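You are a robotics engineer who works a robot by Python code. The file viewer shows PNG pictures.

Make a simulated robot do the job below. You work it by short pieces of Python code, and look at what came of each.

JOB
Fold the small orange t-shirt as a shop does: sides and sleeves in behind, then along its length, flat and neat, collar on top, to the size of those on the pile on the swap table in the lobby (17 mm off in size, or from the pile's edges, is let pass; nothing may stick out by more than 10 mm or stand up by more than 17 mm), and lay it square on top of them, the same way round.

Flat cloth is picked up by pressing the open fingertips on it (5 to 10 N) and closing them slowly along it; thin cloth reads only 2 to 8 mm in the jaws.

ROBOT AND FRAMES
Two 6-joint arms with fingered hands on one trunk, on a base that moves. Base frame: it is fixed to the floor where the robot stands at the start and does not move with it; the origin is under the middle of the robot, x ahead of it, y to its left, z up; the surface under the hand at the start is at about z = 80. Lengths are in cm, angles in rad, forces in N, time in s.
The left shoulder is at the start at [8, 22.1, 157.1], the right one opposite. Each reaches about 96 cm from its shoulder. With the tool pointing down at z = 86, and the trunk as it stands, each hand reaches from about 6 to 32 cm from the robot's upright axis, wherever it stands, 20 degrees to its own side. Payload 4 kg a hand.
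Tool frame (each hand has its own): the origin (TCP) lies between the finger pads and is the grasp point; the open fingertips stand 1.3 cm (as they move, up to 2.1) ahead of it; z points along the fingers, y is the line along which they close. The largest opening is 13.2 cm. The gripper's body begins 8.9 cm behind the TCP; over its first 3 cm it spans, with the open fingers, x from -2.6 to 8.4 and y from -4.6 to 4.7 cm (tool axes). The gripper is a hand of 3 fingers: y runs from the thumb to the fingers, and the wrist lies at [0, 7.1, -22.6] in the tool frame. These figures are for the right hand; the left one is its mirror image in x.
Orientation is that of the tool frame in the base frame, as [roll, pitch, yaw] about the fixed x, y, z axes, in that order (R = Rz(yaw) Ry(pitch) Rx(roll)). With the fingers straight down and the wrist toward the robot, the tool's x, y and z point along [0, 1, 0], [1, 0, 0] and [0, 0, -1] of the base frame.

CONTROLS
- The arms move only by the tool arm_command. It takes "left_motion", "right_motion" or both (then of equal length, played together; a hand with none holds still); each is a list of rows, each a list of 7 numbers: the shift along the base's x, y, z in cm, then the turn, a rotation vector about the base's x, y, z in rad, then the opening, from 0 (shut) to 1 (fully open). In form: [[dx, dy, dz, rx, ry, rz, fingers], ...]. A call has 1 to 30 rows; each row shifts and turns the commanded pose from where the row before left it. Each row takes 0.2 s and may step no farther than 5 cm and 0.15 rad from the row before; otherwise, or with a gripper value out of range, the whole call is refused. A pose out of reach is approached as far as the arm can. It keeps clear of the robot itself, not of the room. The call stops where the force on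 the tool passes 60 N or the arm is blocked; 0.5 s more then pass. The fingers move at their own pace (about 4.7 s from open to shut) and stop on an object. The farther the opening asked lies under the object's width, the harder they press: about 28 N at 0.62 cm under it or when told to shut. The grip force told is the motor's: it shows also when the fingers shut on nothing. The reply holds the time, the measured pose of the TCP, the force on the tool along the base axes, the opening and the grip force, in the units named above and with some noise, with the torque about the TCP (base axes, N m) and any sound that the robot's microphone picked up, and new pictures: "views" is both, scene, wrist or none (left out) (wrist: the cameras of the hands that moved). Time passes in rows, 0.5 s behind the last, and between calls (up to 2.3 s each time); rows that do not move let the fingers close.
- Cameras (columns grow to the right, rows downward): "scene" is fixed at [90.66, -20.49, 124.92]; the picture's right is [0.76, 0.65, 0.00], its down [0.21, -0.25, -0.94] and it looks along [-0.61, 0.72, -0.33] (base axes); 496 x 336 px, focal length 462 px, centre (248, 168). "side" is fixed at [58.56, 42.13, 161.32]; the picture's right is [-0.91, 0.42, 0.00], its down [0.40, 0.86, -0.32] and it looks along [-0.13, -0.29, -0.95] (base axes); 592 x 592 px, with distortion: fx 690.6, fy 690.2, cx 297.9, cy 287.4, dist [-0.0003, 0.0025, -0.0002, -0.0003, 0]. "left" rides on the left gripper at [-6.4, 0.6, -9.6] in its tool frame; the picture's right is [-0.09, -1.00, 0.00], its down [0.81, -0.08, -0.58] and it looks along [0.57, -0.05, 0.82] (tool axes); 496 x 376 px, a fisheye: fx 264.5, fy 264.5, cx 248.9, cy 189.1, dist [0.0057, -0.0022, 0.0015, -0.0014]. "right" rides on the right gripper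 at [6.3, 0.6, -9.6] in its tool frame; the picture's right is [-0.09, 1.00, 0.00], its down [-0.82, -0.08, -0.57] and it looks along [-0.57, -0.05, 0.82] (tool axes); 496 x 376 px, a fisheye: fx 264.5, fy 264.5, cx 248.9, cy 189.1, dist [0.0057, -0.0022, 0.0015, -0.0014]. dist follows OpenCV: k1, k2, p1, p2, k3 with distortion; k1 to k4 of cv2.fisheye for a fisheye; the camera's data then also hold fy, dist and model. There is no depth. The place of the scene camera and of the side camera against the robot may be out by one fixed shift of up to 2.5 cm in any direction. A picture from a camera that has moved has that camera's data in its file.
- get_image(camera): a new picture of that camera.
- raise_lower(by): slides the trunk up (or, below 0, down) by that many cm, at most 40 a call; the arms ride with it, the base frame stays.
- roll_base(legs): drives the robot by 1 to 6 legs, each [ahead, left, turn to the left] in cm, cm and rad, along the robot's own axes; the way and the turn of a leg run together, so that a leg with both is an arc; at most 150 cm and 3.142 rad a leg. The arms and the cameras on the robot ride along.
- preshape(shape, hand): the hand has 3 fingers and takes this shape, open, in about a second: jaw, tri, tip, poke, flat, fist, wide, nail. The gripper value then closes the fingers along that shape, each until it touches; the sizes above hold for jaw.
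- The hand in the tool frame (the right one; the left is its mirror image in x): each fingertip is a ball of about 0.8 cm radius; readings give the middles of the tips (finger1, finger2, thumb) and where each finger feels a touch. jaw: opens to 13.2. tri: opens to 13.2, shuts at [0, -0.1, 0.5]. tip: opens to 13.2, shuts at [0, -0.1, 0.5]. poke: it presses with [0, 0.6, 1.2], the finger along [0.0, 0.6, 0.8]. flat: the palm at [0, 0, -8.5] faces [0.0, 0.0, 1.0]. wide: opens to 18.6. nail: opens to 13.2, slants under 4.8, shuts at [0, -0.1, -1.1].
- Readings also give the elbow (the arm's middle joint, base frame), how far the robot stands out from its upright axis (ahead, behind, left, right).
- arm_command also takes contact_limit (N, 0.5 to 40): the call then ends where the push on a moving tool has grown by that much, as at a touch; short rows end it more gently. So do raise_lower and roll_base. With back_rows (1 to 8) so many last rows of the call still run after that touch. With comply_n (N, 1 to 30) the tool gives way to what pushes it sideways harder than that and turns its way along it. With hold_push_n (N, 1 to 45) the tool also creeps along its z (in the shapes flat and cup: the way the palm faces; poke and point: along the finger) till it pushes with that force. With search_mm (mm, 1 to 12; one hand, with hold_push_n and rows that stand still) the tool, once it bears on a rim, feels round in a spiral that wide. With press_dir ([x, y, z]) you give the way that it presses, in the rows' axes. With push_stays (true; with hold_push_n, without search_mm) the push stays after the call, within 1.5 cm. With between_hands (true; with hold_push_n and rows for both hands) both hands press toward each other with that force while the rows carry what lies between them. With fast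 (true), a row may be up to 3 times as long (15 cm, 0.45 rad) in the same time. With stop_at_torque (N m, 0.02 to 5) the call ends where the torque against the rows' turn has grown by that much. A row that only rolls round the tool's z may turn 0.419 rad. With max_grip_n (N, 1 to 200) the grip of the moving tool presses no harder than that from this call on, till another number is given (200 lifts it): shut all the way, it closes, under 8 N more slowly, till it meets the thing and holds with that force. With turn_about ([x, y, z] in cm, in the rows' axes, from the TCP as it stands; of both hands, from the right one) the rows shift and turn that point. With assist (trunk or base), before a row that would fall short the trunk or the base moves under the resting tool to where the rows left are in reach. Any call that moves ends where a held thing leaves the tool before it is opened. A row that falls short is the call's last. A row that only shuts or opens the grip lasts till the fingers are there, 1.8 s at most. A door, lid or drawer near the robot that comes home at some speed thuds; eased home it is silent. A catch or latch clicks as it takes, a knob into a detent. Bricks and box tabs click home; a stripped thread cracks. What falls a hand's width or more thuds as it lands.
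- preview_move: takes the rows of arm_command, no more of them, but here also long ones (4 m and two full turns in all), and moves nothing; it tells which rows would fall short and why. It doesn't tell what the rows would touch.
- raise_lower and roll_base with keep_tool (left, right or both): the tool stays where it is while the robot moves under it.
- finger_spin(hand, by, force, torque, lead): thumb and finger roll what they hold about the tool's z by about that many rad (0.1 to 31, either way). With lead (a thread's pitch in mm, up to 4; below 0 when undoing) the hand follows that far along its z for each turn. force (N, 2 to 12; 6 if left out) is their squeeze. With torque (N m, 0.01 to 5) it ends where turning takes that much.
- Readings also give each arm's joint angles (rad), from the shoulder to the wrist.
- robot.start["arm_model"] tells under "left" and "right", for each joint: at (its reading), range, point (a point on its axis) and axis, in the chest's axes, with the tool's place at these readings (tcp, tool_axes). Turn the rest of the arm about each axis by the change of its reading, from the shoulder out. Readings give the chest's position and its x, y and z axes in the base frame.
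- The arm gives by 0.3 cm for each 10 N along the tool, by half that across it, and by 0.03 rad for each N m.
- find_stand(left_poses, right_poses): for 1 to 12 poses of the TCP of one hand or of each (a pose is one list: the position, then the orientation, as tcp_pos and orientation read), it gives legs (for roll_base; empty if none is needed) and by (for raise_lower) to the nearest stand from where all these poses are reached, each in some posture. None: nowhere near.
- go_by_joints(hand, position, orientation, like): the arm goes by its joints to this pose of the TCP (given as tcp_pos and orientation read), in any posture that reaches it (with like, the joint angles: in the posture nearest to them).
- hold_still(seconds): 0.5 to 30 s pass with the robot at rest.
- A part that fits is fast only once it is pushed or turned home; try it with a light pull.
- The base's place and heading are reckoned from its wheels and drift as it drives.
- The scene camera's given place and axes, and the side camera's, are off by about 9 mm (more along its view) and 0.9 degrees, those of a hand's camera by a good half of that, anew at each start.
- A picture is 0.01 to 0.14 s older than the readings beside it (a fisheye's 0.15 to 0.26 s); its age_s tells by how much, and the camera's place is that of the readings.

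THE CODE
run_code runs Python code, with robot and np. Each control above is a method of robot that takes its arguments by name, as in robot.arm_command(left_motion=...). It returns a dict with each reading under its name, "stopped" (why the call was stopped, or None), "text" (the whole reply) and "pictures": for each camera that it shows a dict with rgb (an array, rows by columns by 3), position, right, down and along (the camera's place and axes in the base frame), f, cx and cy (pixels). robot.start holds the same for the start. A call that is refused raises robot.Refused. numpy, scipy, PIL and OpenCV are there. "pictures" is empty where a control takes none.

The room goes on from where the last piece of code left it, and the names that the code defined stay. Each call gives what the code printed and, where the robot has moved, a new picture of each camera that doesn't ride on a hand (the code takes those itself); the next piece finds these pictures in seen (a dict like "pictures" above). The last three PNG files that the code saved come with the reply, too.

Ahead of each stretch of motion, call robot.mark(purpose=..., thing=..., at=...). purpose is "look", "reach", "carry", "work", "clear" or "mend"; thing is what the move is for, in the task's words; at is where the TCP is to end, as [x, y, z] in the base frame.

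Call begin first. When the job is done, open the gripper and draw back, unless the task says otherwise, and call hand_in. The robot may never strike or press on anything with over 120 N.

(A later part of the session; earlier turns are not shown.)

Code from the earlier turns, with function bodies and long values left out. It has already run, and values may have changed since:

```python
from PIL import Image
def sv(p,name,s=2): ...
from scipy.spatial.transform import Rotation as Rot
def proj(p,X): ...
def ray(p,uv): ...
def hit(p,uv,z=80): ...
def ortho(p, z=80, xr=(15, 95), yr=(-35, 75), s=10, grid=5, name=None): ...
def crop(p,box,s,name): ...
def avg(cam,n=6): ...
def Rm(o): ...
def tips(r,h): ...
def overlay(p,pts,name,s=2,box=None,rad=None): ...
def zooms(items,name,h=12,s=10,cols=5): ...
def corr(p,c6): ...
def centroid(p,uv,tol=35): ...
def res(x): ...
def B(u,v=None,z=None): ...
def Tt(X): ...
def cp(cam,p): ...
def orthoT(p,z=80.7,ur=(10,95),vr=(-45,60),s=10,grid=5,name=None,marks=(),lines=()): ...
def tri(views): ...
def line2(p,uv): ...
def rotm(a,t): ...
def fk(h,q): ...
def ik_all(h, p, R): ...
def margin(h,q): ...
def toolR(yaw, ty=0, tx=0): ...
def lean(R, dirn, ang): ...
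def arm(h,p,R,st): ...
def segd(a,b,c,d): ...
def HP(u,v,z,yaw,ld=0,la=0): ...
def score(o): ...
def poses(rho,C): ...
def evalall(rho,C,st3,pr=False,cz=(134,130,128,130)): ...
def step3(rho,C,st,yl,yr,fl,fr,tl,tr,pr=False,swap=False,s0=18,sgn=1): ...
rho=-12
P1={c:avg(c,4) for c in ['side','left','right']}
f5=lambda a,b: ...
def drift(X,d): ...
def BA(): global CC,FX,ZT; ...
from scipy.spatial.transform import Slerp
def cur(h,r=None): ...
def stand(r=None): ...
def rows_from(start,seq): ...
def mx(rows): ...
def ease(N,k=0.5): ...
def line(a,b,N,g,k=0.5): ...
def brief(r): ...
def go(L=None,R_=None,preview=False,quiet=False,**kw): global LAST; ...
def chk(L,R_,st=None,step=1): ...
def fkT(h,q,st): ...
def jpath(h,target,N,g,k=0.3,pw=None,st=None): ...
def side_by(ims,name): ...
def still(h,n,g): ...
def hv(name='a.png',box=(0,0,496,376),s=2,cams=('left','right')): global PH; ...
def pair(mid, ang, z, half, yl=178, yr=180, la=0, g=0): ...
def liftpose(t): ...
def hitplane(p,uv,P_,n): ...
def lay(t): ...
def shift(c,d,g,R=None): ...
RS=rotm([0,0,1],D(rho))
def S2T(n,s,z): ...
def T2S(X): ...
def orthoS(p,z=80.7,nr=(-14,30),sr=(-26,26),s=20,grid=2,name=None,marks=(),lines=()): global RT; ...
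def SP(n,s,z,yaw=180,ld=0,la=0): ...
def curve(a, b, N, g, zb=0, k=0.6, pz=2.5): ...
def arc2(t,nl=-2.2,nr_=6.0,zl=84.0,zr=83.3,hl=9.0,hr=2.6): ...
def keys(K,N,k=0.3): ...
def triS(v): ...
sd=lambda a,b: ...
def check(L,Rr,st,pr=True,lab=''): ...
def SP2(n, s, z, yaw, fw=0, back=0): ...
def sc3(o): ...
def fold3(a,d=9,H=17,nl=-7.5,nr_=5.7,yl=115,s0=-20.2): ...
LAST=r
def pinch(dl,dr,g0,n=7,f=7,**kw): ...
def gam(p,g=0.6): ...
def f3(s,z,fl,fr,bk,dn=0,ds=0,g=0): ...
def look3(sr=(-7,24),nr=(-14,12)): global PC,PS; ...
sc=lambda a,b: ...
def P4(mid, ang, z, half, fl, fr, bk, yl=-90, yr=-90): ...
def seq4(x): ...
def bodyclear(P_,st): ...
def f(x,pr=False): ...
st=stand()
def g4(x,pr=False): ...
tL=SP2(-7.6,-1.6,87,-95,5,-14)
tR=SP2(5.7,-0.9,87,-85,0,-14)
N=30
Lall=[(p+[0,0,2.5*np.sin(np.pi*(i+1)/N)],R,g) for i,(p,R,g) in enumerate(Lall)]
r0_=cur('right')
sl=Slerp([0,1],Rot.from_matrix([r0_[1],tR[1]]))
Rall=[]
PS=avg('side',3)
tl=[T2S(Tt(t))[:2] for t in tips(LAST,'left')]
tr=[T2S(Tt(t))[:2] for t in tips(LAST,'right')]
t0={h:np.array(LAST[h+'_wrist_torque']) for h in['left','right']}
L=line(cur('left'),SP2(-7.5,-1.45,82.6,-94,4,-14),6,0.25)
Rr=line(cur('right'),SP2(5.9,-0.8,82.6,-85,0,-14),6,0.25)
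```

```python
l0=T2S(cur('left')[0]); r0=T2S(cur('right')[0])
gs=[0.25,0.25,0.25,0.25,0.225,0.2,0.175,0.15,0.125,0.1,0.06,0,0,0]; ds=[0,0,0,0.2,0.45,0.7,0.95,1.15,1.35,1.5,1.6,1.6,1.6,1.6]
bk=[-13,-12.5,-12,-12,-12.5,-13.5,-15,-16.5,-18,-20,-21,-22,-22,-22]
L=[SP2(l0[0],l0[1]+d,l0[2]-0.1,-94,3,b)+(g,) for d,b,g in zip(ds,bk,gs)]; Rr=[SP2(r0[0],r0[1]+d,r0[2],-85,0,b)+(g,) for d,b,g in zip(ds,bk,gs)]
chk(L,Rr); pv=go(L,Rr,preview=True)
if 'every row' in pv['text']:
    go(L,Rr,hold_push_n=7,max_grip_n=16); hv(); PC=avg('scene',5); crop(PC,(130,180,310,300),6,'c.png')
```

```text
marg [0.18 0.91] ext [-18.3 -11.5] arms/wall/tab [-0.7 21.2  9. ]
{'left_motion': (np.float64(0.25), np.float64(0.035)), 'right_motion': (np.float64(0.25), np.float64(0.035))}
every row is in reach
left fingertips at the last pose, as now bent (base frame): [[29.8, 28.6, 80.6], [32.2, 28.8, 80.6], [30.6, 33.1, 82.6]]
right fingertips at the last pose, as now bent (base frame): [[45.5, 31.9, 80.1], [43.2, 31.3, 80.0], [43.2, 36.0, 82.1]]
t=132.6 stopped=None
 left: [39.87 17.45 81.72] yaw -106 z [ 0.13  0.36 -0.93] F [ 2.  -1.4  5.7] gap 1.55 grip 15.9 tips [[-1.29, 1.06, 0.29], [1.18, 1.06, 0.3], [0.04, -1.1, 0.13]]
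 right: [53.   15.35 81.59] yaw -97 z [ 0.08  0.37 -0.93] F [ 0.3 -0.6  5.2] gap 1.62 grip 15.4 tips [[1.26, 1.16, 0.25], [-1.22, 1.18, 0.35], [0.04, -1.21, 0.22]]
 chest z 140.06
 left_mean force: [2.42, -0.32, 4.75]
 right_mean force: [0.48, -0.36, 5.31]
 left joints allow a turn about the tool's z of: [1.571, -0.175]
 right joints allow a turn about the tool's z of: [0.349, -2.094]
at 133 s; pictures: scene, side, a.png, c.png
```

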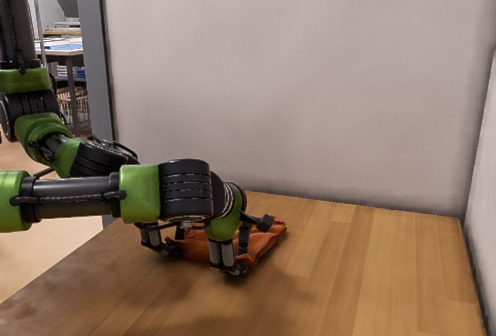

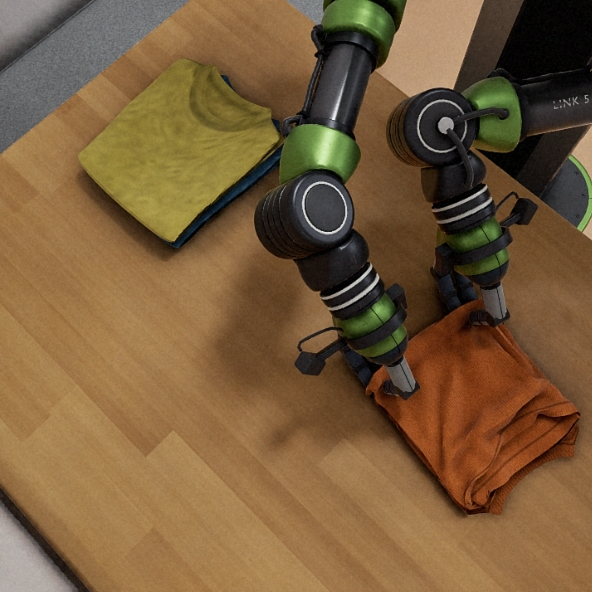

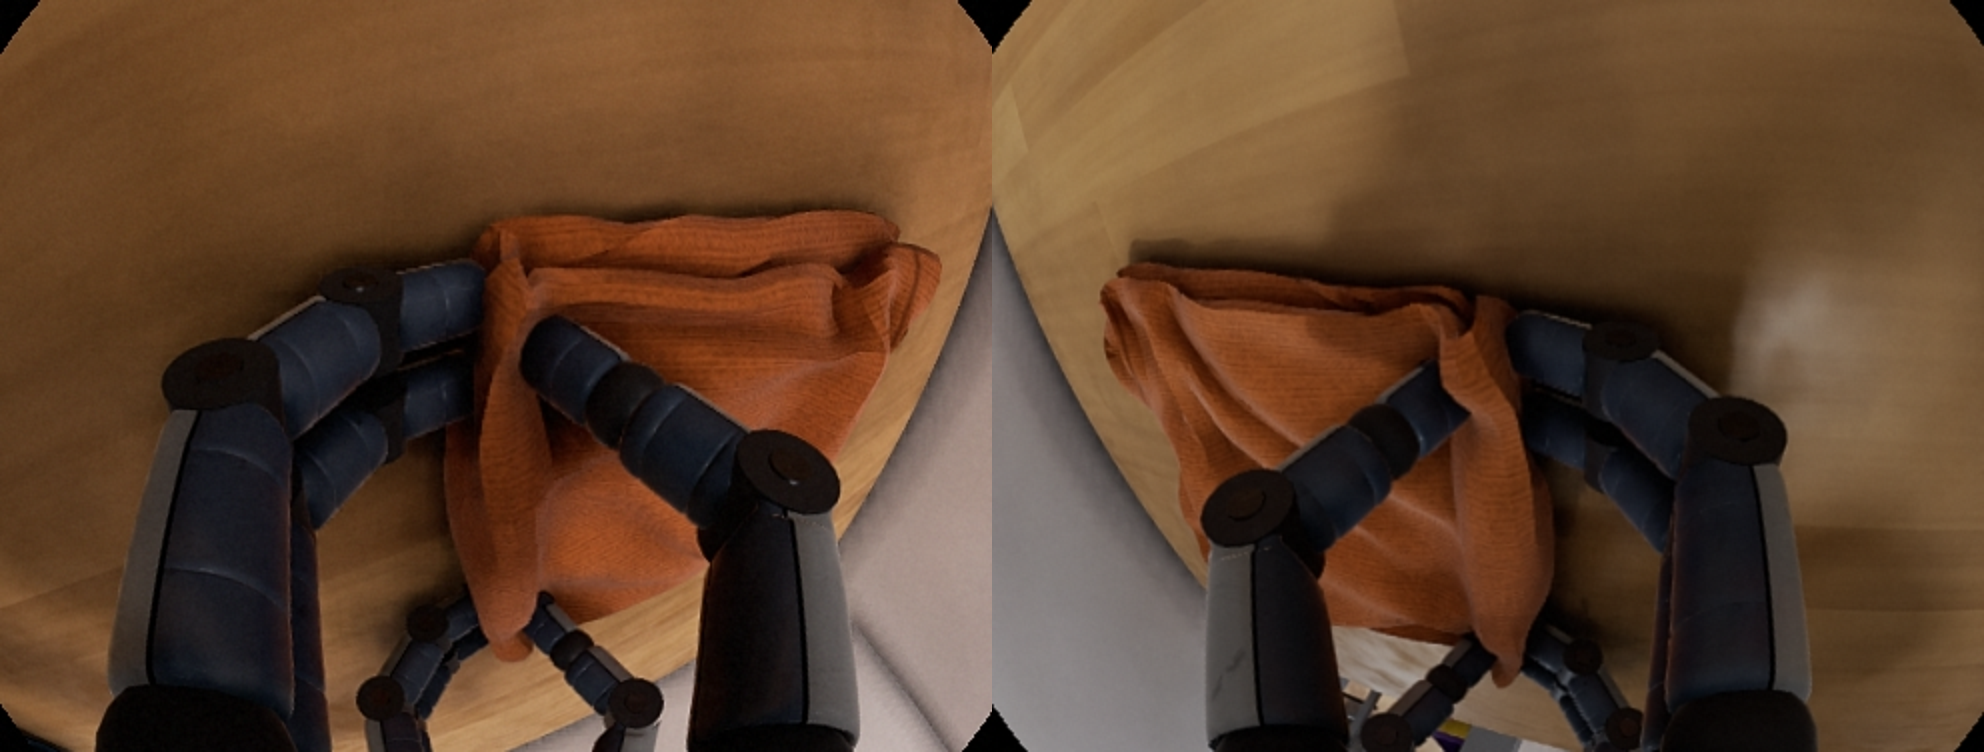

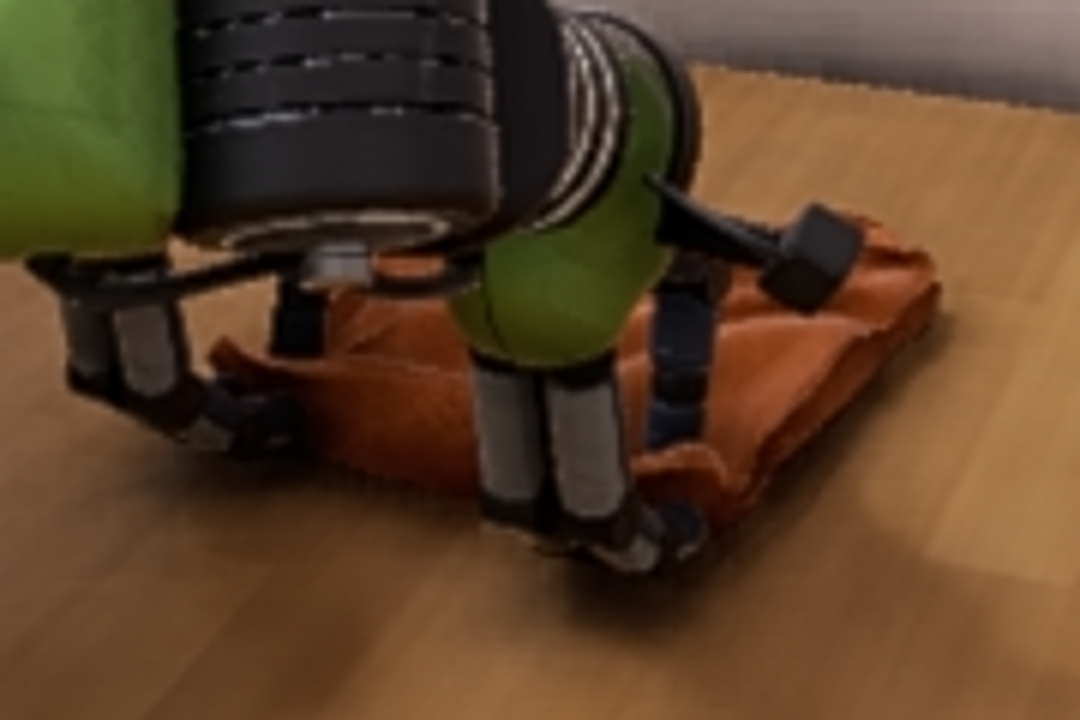

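```python
robot.mark(purpose='carry',thing='folded orange t-shirt to the pile',at=list(B(58,-22.5,86.5)))
lT,rT=cur('left')[0],cur('right')[0]; m4=(lT[:2]+rT[:2])/2; d=rT[:2]-lT[:2]; half4=np.linalg.norm(d)/2+0.05; ang4=np.degrees(np.arctan2(d[1],d[0])); print(m4,half4,ang4)
yl0=-94+rho-ang4; yr0=-85+rho-ang4; print(yl0,yr0)
def H4(mid,ang,z,fl,bk,yl,yr,g=0): return [p+(g,) for p in P4(mid,ang,z,half4,fl,0,bk,yl,yr)]
K=keys([(0,81.65,3,-22,yl0,yr0),(0.3,86,6,-17,yl0,yr0),(0.3,91,10,-10,yl0,yr0+1),(0,96.5,12,-3,yl0,yr0+2)],14,0.7)
S=[H4(m4+ds*RS[:2,1],ang4,z,fl,bk,yl,yr) for ds,z,fl,bk,yl,yr in K]; L=[s[0] for s in S]; Rr=[s[1] for s in S]
chk(L,Rr); pv=go(L,Rr,preview=True)
if 'every row' in pv['text']:
    go(L,Rr); hv(); PC=avg('scene',5); crop(PC,(130,150,310,300),5,'c.png')
```

```text
[46.43425013 16.40060105] 6.699060083951716 -9.118040558562125
-96.88195944143787 -87.88195944143787
marg [0.1 0.5] ext [-18.2 -11.3] arms/wall/tab [-0.7 20.8  9.1]
{'left_motion': (np.float64(1.52), np.float64(0.044)), 'right_motion': (np.float64(1.52), np.float64(0.039))}
every row is in reach
left fingertips at the last pose, as now bent (base frame): [[29.7, 29.7, 95.7], [32.1, 29.8, 96.2], [30.6, 31.9, 96.3]]
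right fingertips at the last pose, as now bent (base frame): [[45.3, 32.9, 95.8], [43.0, 32.2, 95.8], [43.5, 34.8, 96.0]]
t=136.1 stopped=None
 left: [39.88 17.58 96.33] yaw -106 z [ 0.21  0.02 -0.98] F [1.1 0.1 0. ] gap 1.09 grip 15.7 tips [[-1.17, 1.1, 0.44], [1.18, 1.1, 0.48], [-0.01, -1.08, 0.17]]
 right: [53.09 15.5  96.17] yaw -95 z [ 0.01  0.05 -1.  ] F [-0.2  0.4 -0.8] gap 1.34 grip 16.5 tips [[1.17, 1.17, 0.43], [-1.19, 1.14, 0.54], [0.09, -1.04, 0.17]]
 chest z 140.05
 left joints allow a turn about the tool's z of: [1.222, 0.0]
 right joints allow a turn about the tool's z of: [0.524, -0.873]
at 136 s; pictures: scene, side, a.png, c.png
```

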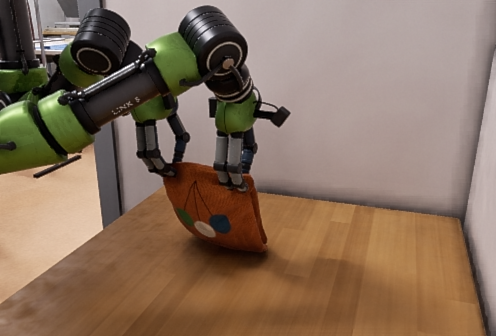

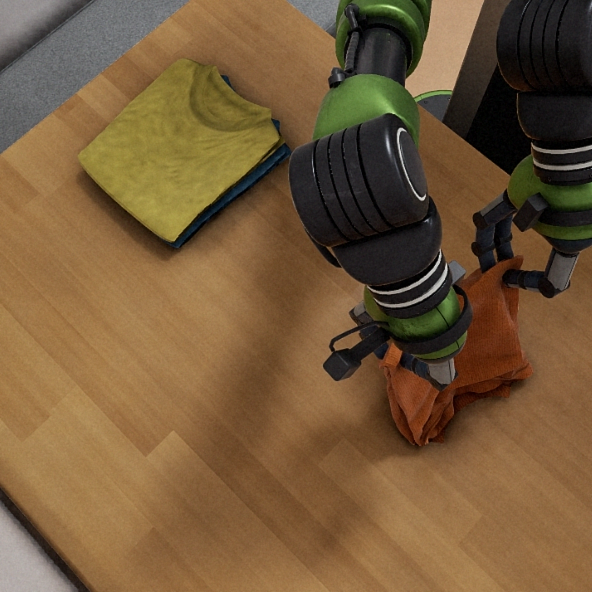

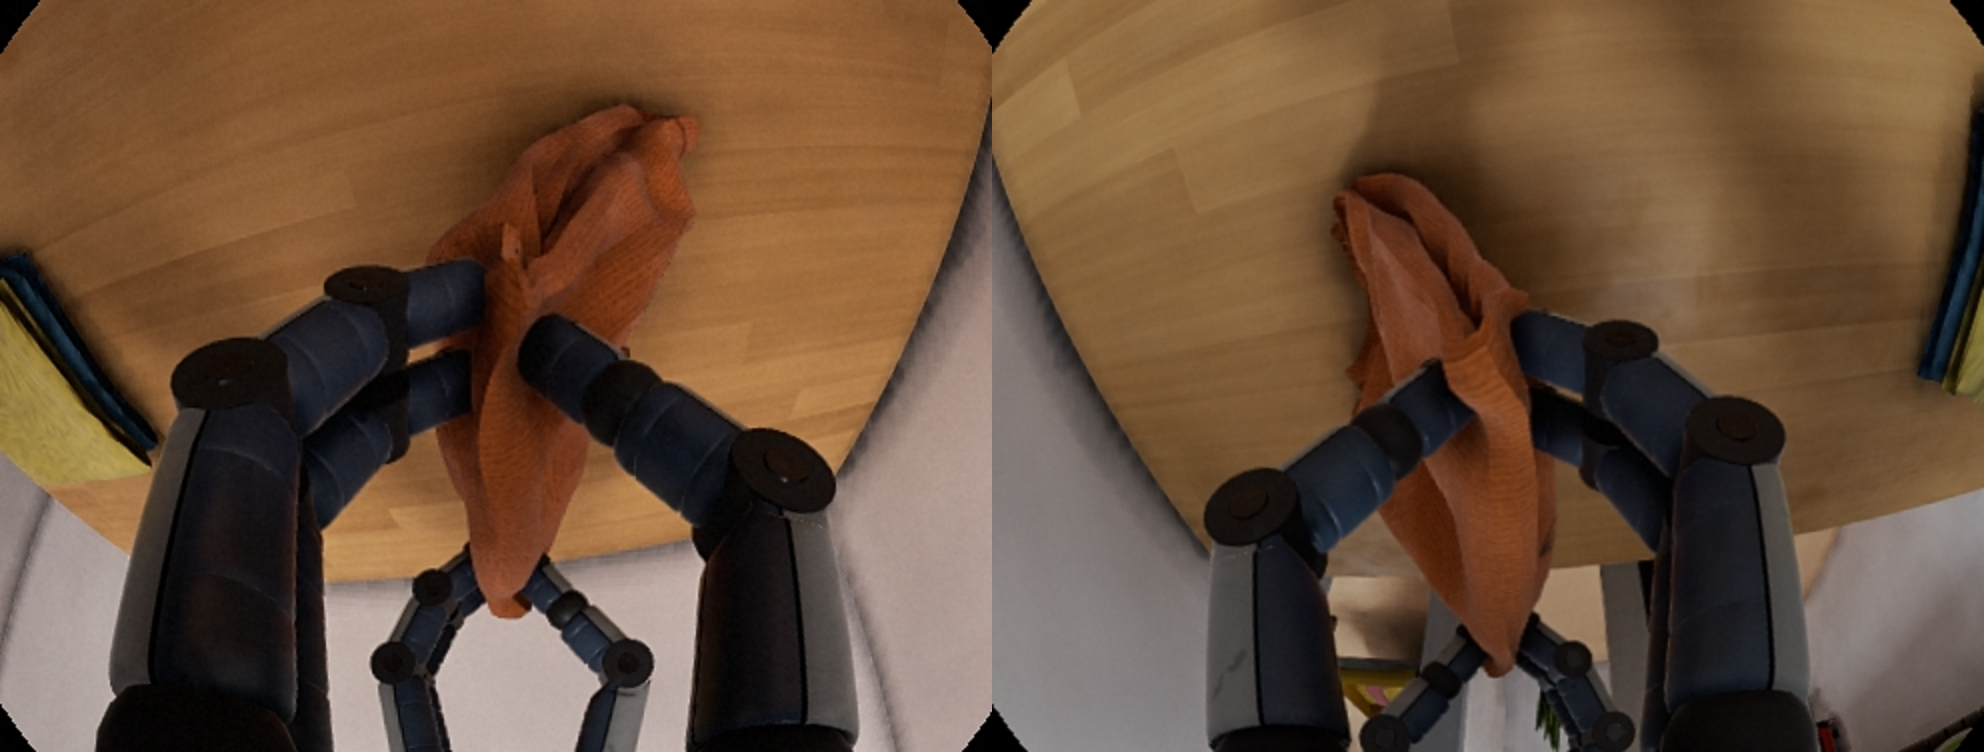

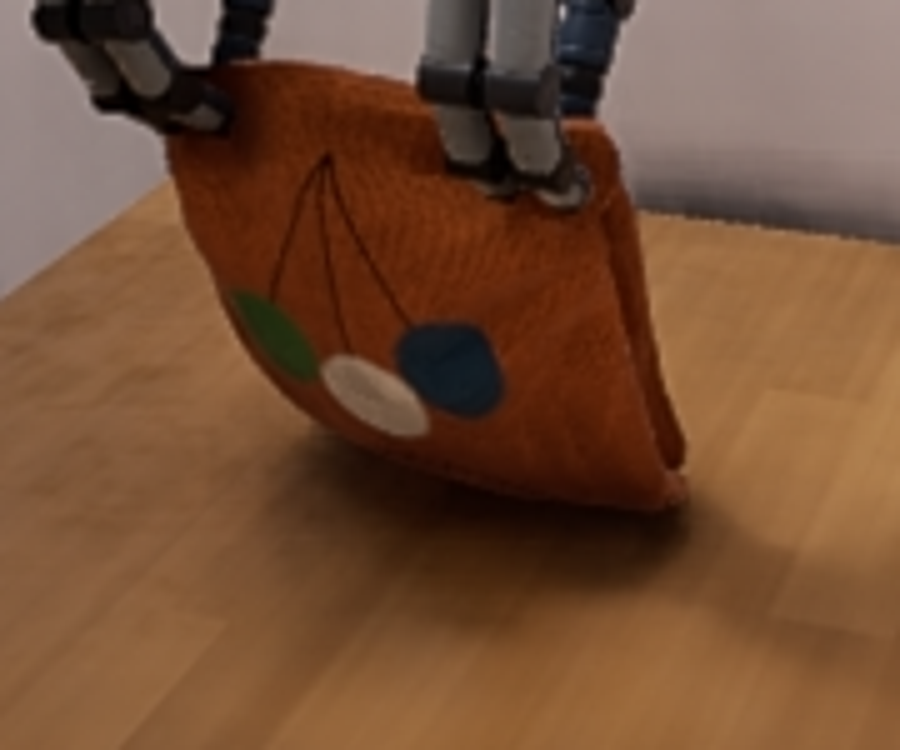

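```python
r=robot.raise_lower(by=9); LAST=r; brief(r); st=stand()
hv(); PC=avg('scene',5); crop(PC,(130,90,310,270),5,'c.png'); PS=avg('side',3)
```

```text
t=137.9 stopped=None
 left: [ 39.81  17.64 105.22] yaw -105 z [ 0.21  0.02 -0.98] F [ 1.5 -0.3  0. ] gap 1.09 grip 16.1 tips [[-1.17, 1.1, 0.44], [1.18, 1.1, 0.48], [-0.01, -1.08, 0.17]]
 right: [ 53.07  15.48 105.03] yaw -95 z [ 0.01  0.05 -1.  ] F [-0.3  0.4 -0.9] gap 1.34 grip 15.7 tips [[1.17, 1.17, 0.43], [-1.19, 1.14, 0.54], [0.09, -1.04, 0.17]]
 chest z 149.04
at 139 s; pictures: scene, side, a.png, c.png
```

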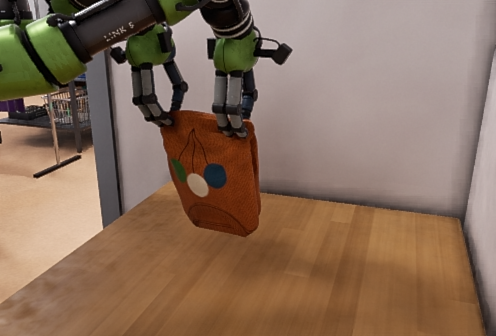

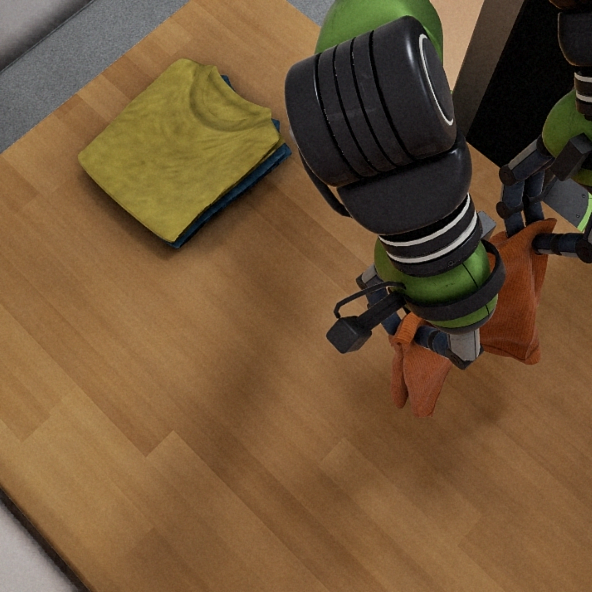

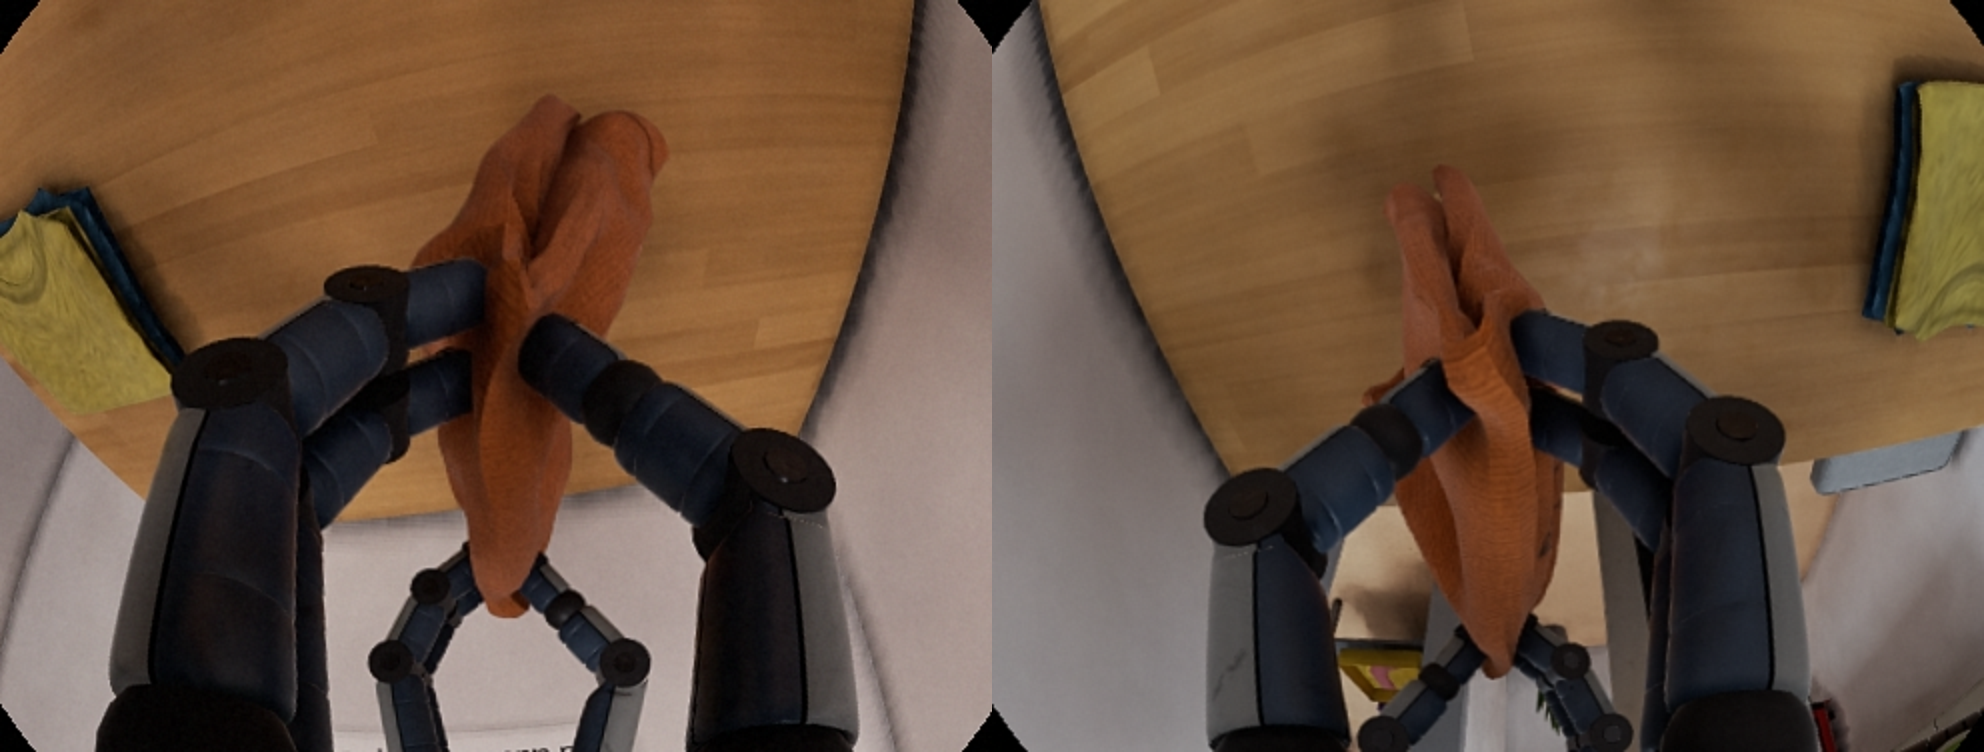

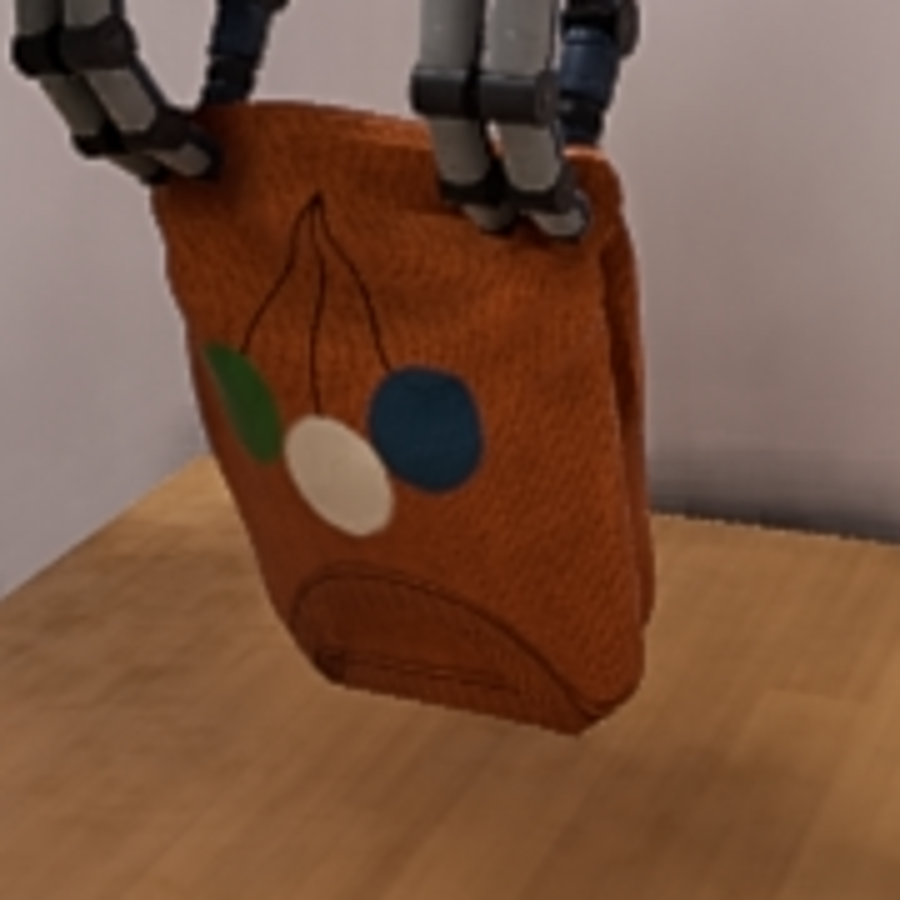

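```python
pc=cp('scene',PC); ps=cp('side',PS); pl_=cp('left',PH['left']); pr_=cp('right',PH['right']); sc=lambda a,b:(130+a/5-.5,90+b/5-.5)
print('hands',T2S(cur('left')[0]).round(1),T2S(cur('right')[0]).round(1))
print('far shoulder',triS([(pc,sc(640,685)),(pr_,((1445-992)/2,167/2)),(ps,(399,407))]))
print('far hem',triS([(pc,sc(652,612)),(pr_,((1398-992)/2,185/2)),(ps,(422,416))]))
print('near shoulder',triS([(pc,sc(288,635)),(pl_,(552/2,96/2))]))
print('near hem',triS([(pl_,(660/2,130/2)),(ps,(537,362))]))
for s_ in (2,3,4): print(s_,[T2S(hitplane(pc,sc(*uv),S2T(0,s_,0),RS[:,1])).round(1) for uv in[(335,683),(580,735)]])
crop(PS,(370,200,592,430),4,'a.png')
PPile=P1['side']
orthoT(cp('side',PPile),z=82.9,ur=(33,63),vr=(-37,-7),s=28,grid=1,name='b.png')
```

```text
hands [ -7.5   0.6 105.2] [  5.9   1.2 105. ]
far shoulder (array([ 7.39,  4.74, 86.9 ]), [array([-0.9,  0.1]), array([-2.7, -0.7]), array([-1.7, -1.5])])
far hem (array([ 6.57,  6.95, 88.59]), [array([-1.1,  0.1]), array([-2.4,  1. ]), array([-3.1,  0.3])])
near shoulder (array([-7.22,  4.26, 85.49]), [array([ 0.1, -0.1]), array([-0.2, -0.2])])
near hem (array([-6.83,  9.38, 88.8 ]), [array([ 0.3, -0.1]), array([-0.4, -0.2])])
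2 [array([-3.4,  2. , 85.4]), array([ 6.8,  2. , 86.1])]
3 [array([-4.2,  3. , 84.8]), array([ 6.2,  3. , 85.5])]
4 [array([-4.9,  4. , 84.2]), array([ 5.6,  4. , 84.9])]
at 139 s; pictures: a.png, b.png
```

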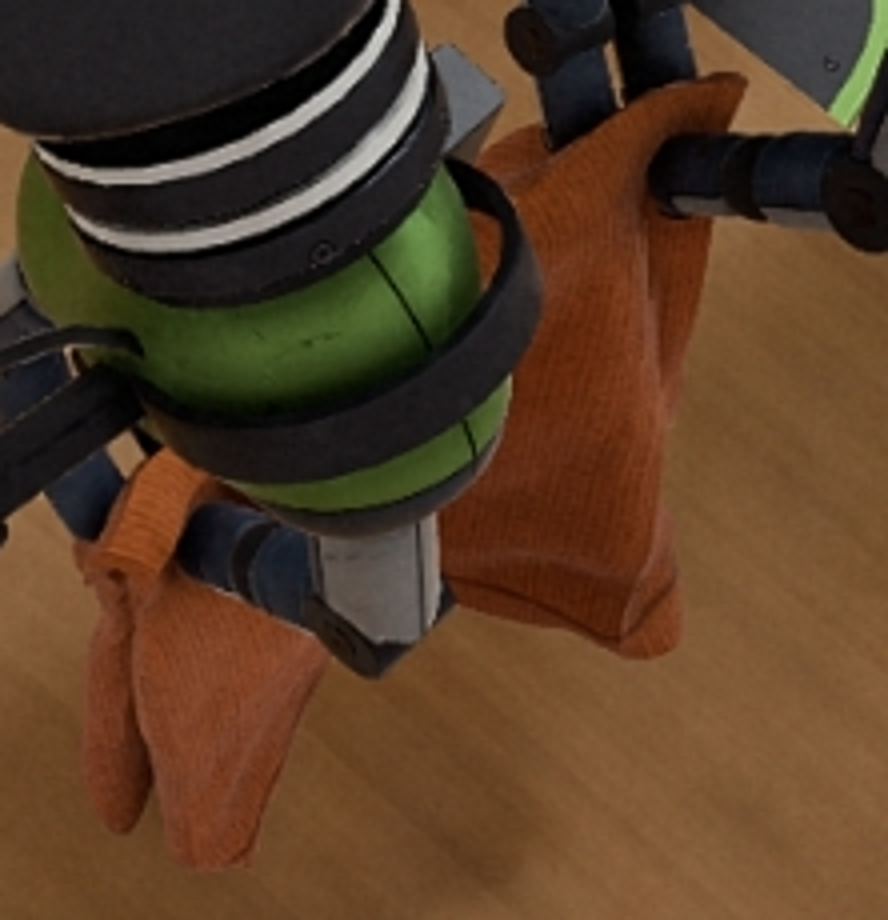

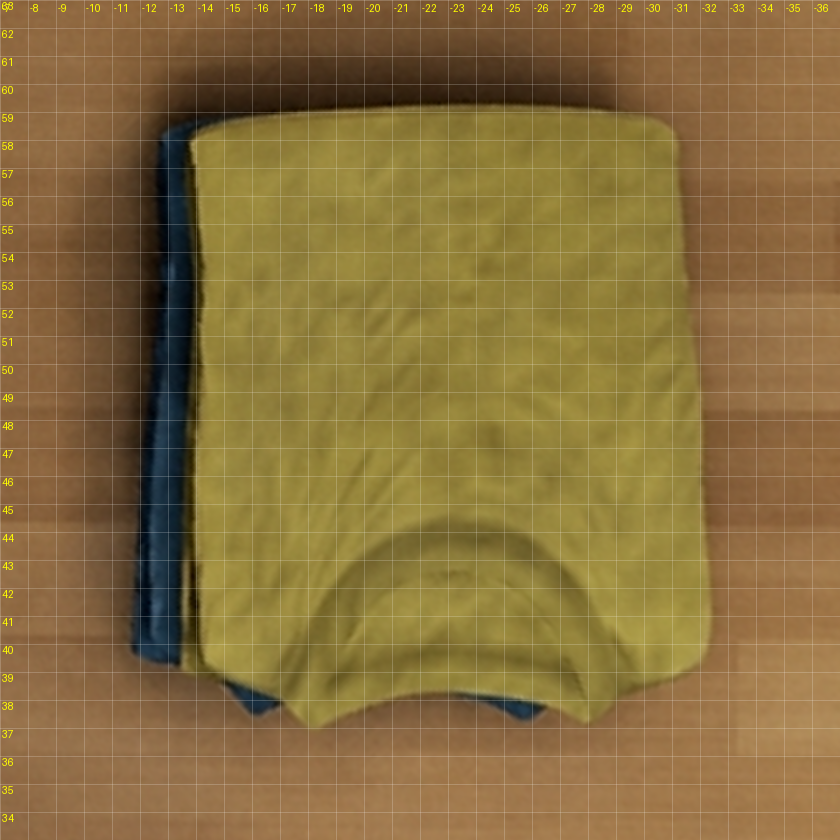

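```python
VC=-22.6; ANG=-89.2
z0=(cur('left')[0][2]+cur('right')[0][2])/2
KC=[(m4[0],m4[1],ang4,z0,12,-3,yl0,yr0+2),(43.5,6,-27,z0+0.3,12,4,-97,-84),(38.5,-6,-52,z0,12,11,-97,-82),(34,-16.5,-76,104.3,10,17,-97,-81),(32.3,VC-0.2,ANG,103.2,8,20,-97,-80.5)]
KL=[(32.3,VC-0.2,ANG,103.2,8,20,-97,-80.5),(34.5,VC-0.2,ANG,100,7,20,-97,-80.5),(39,VC-0.15,ANG,98.8,6,20,-97,-80.5),(45,VC-0.1,ANG,95.5,5,21,-97,-80.5)]
KE=[(45,VC-0.1,ANG,95.5,5,21,-97,-80.5),(51,VC,ANG,91,5,23,-97,-80.5),(56.5,VC+0.05,ANG,87.2,5,25,-97,-80.5)]
mk=lambda K:[H4((u,v),a,z,fl,bk,yl,yr) for u,v,a,z,fl,bk,yl,yr in K]
for nm,K in[('carry',KC),('lay',KL),('end',KE)]:
    for P_ in mk(K): check(P_[0][:2],P_[1][:2],st,lab=nm+' body %.1f'%bodyclear([p[:2] for p in P_],st))
S=mk(keys(KC,20,0.7))+mk(KL[1:])+mk(KE[1:]); pv=go([s[0] for s in S],[s[1] for s in S],preview=True)
```

```text
carry body 7.8 marg 0.10 0.51 ext -33.8 -17.3 arms 3.5 wall 21.0 tab 24.8 [-0.55 -0.1   2.24 -0.85 -1.91 -1.76] [-0.46  0.39  1.63  0.56 -1.5   2.36]
carry body 7.2 marg 0.14 0.36 ext -35.2 -25.7 arms 5.6 wall 20.8 tab 24.8 [-0.7  -0.11  2.28 -0.68 -1.87 -1.82] [-0.34  0.19  1.96  0.41 -1.65  2.55]
carry body 6.1 marg 0.22 0.24 ext -33.9 -34.5 arms 5.6 wall 21.1 tab 24.8 [-0.85 -0.06  2.24 -0.46 -1.79 -1.97] [-0.1  -0.06  2.26  0.29 -1.77  2.7 ]
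carry body 4.9 marg 0.27 0.16 ext -27.9 -39.0 arms 5.1 wall 21.1 tab 25.1 [-0.95  0.1   2.04 -0.25 -1.74 -2.19] [ 0.25 -0.23  2.4   0.24 -1.83  2.74]
carry body 3.2 marg 0.32 0.16 ext -21.8 -38.6 arms 4.7 wall 21.1 tab 25.3 [-1.02  0.25  1.81 -0.15 -1.69 -2.32] [ 0.53 -0.27  2.39  0.24 -1.85  2.68]
lay body 3.2 marg 0.32 0.16 ext -21.8 -38.6 arms 4.7 wall 21.1 tab 25.3 [-1.02  0.25  1.81 -0.15 -1.69 -2.32] [ 0.53 -0.27  2.39  0.24 -1.85  2.68]
lay body 3.8 marg 0.42 0.26 ext -18.8 -35.0 arms 4.4 wall 21.1 tab 25.1 [-0.99  0.27  1.69 -0.15 -1.59 -2.35] [ 0.5  -0.25  2.27  0.23 -1.75  2.69]
lay body 5.9 marg 0.48 0.27 ext -15.3 -31.0 arms 4.2 wall 21.1 tab 24.8 [-0.92  0.34  1.54 -0.13 -1.52 -2.41] [ 0.44 -0.14  2.14  0.21 -1.71  2.73]
lay body 8.7 marg 0.53 0.24 ext -9.4 -24.2 arms 4.0 wall 21.1 tab 22.7 [-0.84  0.47  1.24 -0.11 -1.37 -2.47] [ 0.39 -0.    1.9   0.19 -1.61  2.76]
end body 8.7 marg 0.53 0.24 ext -9.4 -24.2 arms 4.0 wall 21.1 tab 22.7 [-0.84  0.47  1.24 -0.11 -1.37 -2.47] [ 0.39 -0.    1.9   0.19 -1.61  2.76]
end body 13.6 marg 0.47 0.23 ext -2.6 -16.2 arms 4.0 wall 21.1 tab 18.0 [-0.77  0.69  0.75 -0.07 -1.11 -2.53] [ 0.35  0.15  1.58  0.17 -1.48  2.77]
end body -30.0 OUT 3.8 -8.9
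{'left_motion': (np.float64(7.5), np.float64(0.131)), 'right_motion': (np.float64(7.5), np.float64(0.123))}
left hand would fall short: row 25 (row 25: the arm is stretched; short by 3.7 cm and 0.017 rad; the last pose is in reach with the trunk moved by -30.0 cm; with assist the robot looks for a place from which the rows are in reach)
left fingertips at the last pose, as now bent (base frame): [[56.9, 6.4, 87.2], [57.6, 4.1, 87.5], [59.2, 5.8, 86.7]]
right fingertips at the last pose, as now bent (base frame): [[62.9, -8.5, 87.4], [61.6, -6.4, 87.4], [64.1, -6.3, 86.7]]
at 139 s; pictures: scene, side
```

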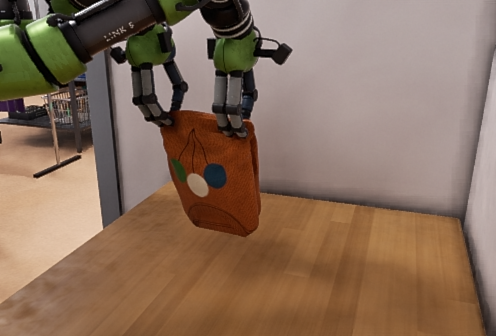

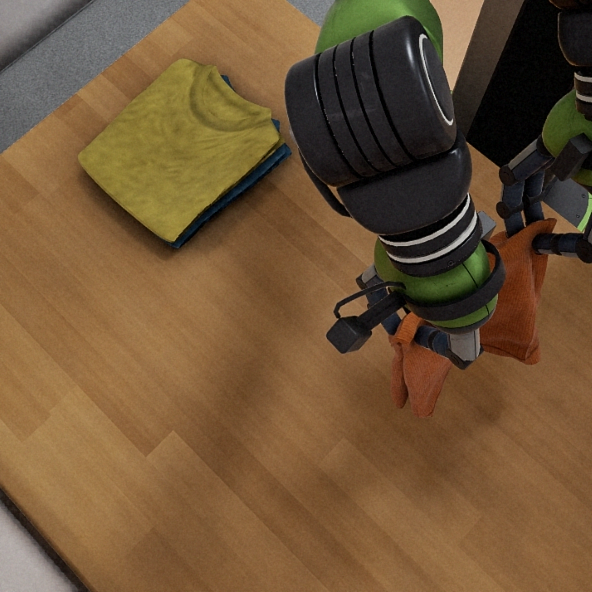

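```python
print(KC);print(KL);print(KE)
print(cur('left')[0],cur('right')[0])
```

```text
[(np.float64(46.434250131041836), np.float64(16.400601048981137), np.float64(-9.118040558562125), np.float64(105.12499999999999), 12, -3, np.float64(-96.88195944143787), np.float64(-85.88195944143787)), (43.5, 6, -27, np.float64(105.42499999999998), 12, 4, -97, -84), (38.5, -6, -52, np.float64(105.12499999999999), 12, 11, -97, -82), (34, -16.5, -76, 104.3, 10, 17, -97, -81), (32.3, -22.8, -89.2, 103.2, 8, 20, -97, -80.5)]
[(32.3, -22.8, -89.2, 103.2, 8, 20, -97, -80.5), (34.5, -22.8, -89.2, 100, 7, 20, -97, -80.5), (39, -22.75, -89.2, 98.8, 6, 20, -97, -80.5), (45, -22.700000000000003, -89.2, 95.5, 5, 21, -97, -80.5)]
[(45, -22.700000000000003, -89.2, 95.5, 5, 21, -97, -80.5), (51, -22.6, -89.2, 91, 5, 23, -97, -80.5), (56.5, -22.55, -89.2, 87.2, 5, 25, -97, -80.5)]
[ 39.81180613  17.63758749 105.22      ] [ 53.07235145  15.47945451 105.03      ]
at 139 s; pictures: none, as the robot has not moved
```

```python
PS=avg('side',4); PSc=avg('scene',4)
Image.fromarray(PS['rgb']).resize((1184,1184),Image.LANCZOS).save('b.png')
Image.fromarray(PSc['rgb']).resize((992,672),Image.LANCZOS).save('c.png')
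hv()
print(LAST['text'])
```

```text
time: 137.9
left_tcp_pos: [30.7, 30.88, 105.22]
left_orientation: [-3.062, -0.2, 0.085]
left_ft_force: [1.5, 0.3, 0.0]
left_wrist_torque: [-0.04, 0.2, 0.02]
left_finger_gap: 1.09
left_grip_force: 16.1
left_shape: jaw
left_fingertips: [[-1.17, 1.1, 0.44], [1.18, 1.1, 0.48], [-0.01, -1.08, 0.17]]
left_joint angles: [-0.557, -0.105, 0.0, 2.251, -0.866, -1.92, -1.758]
left_elbow: [-3.79, 23.2, 111.4]
right_tcp_pos: [43.84, 33.68, 105.03]
right_orientation: [-3.087, -0.007, 0.282]
right_ft_force: [-0.4, 0.3, -0.9]
right_wrist_torque: [-0.04, -0.02, -0.01]
right_finger_gap: 1.34
right_grip_force: 15.7
right_shape: jaw
right_fingertips: [[1.17, 1.17, 0.43], [-1.19, 1.14, 0.54], [0.09, -1.04, 0.17]]
right_joint angles: [-0.466, 0.379, 0.0, 1.648, 0.555, -1.499, 2.367]
right_elbow: [27.5, -1.2, 115.6]
trunk travel left (down, up): [-74.3, 9.7]
robot x, y, heading: [-0.24, -0.21, 0.506]
stands out: [63.0, 29.0, 32.0, 32.0]
chest position: [0.21, 0.17, 149.04]
chest axes: [[0.8763, 0.4818, -0.0017], [-0.4818, 0.8763, -0.0004], [0.0013, 0.0012, 1.0]]
at 139 s; pictures: b.png, c.png, a.png
```

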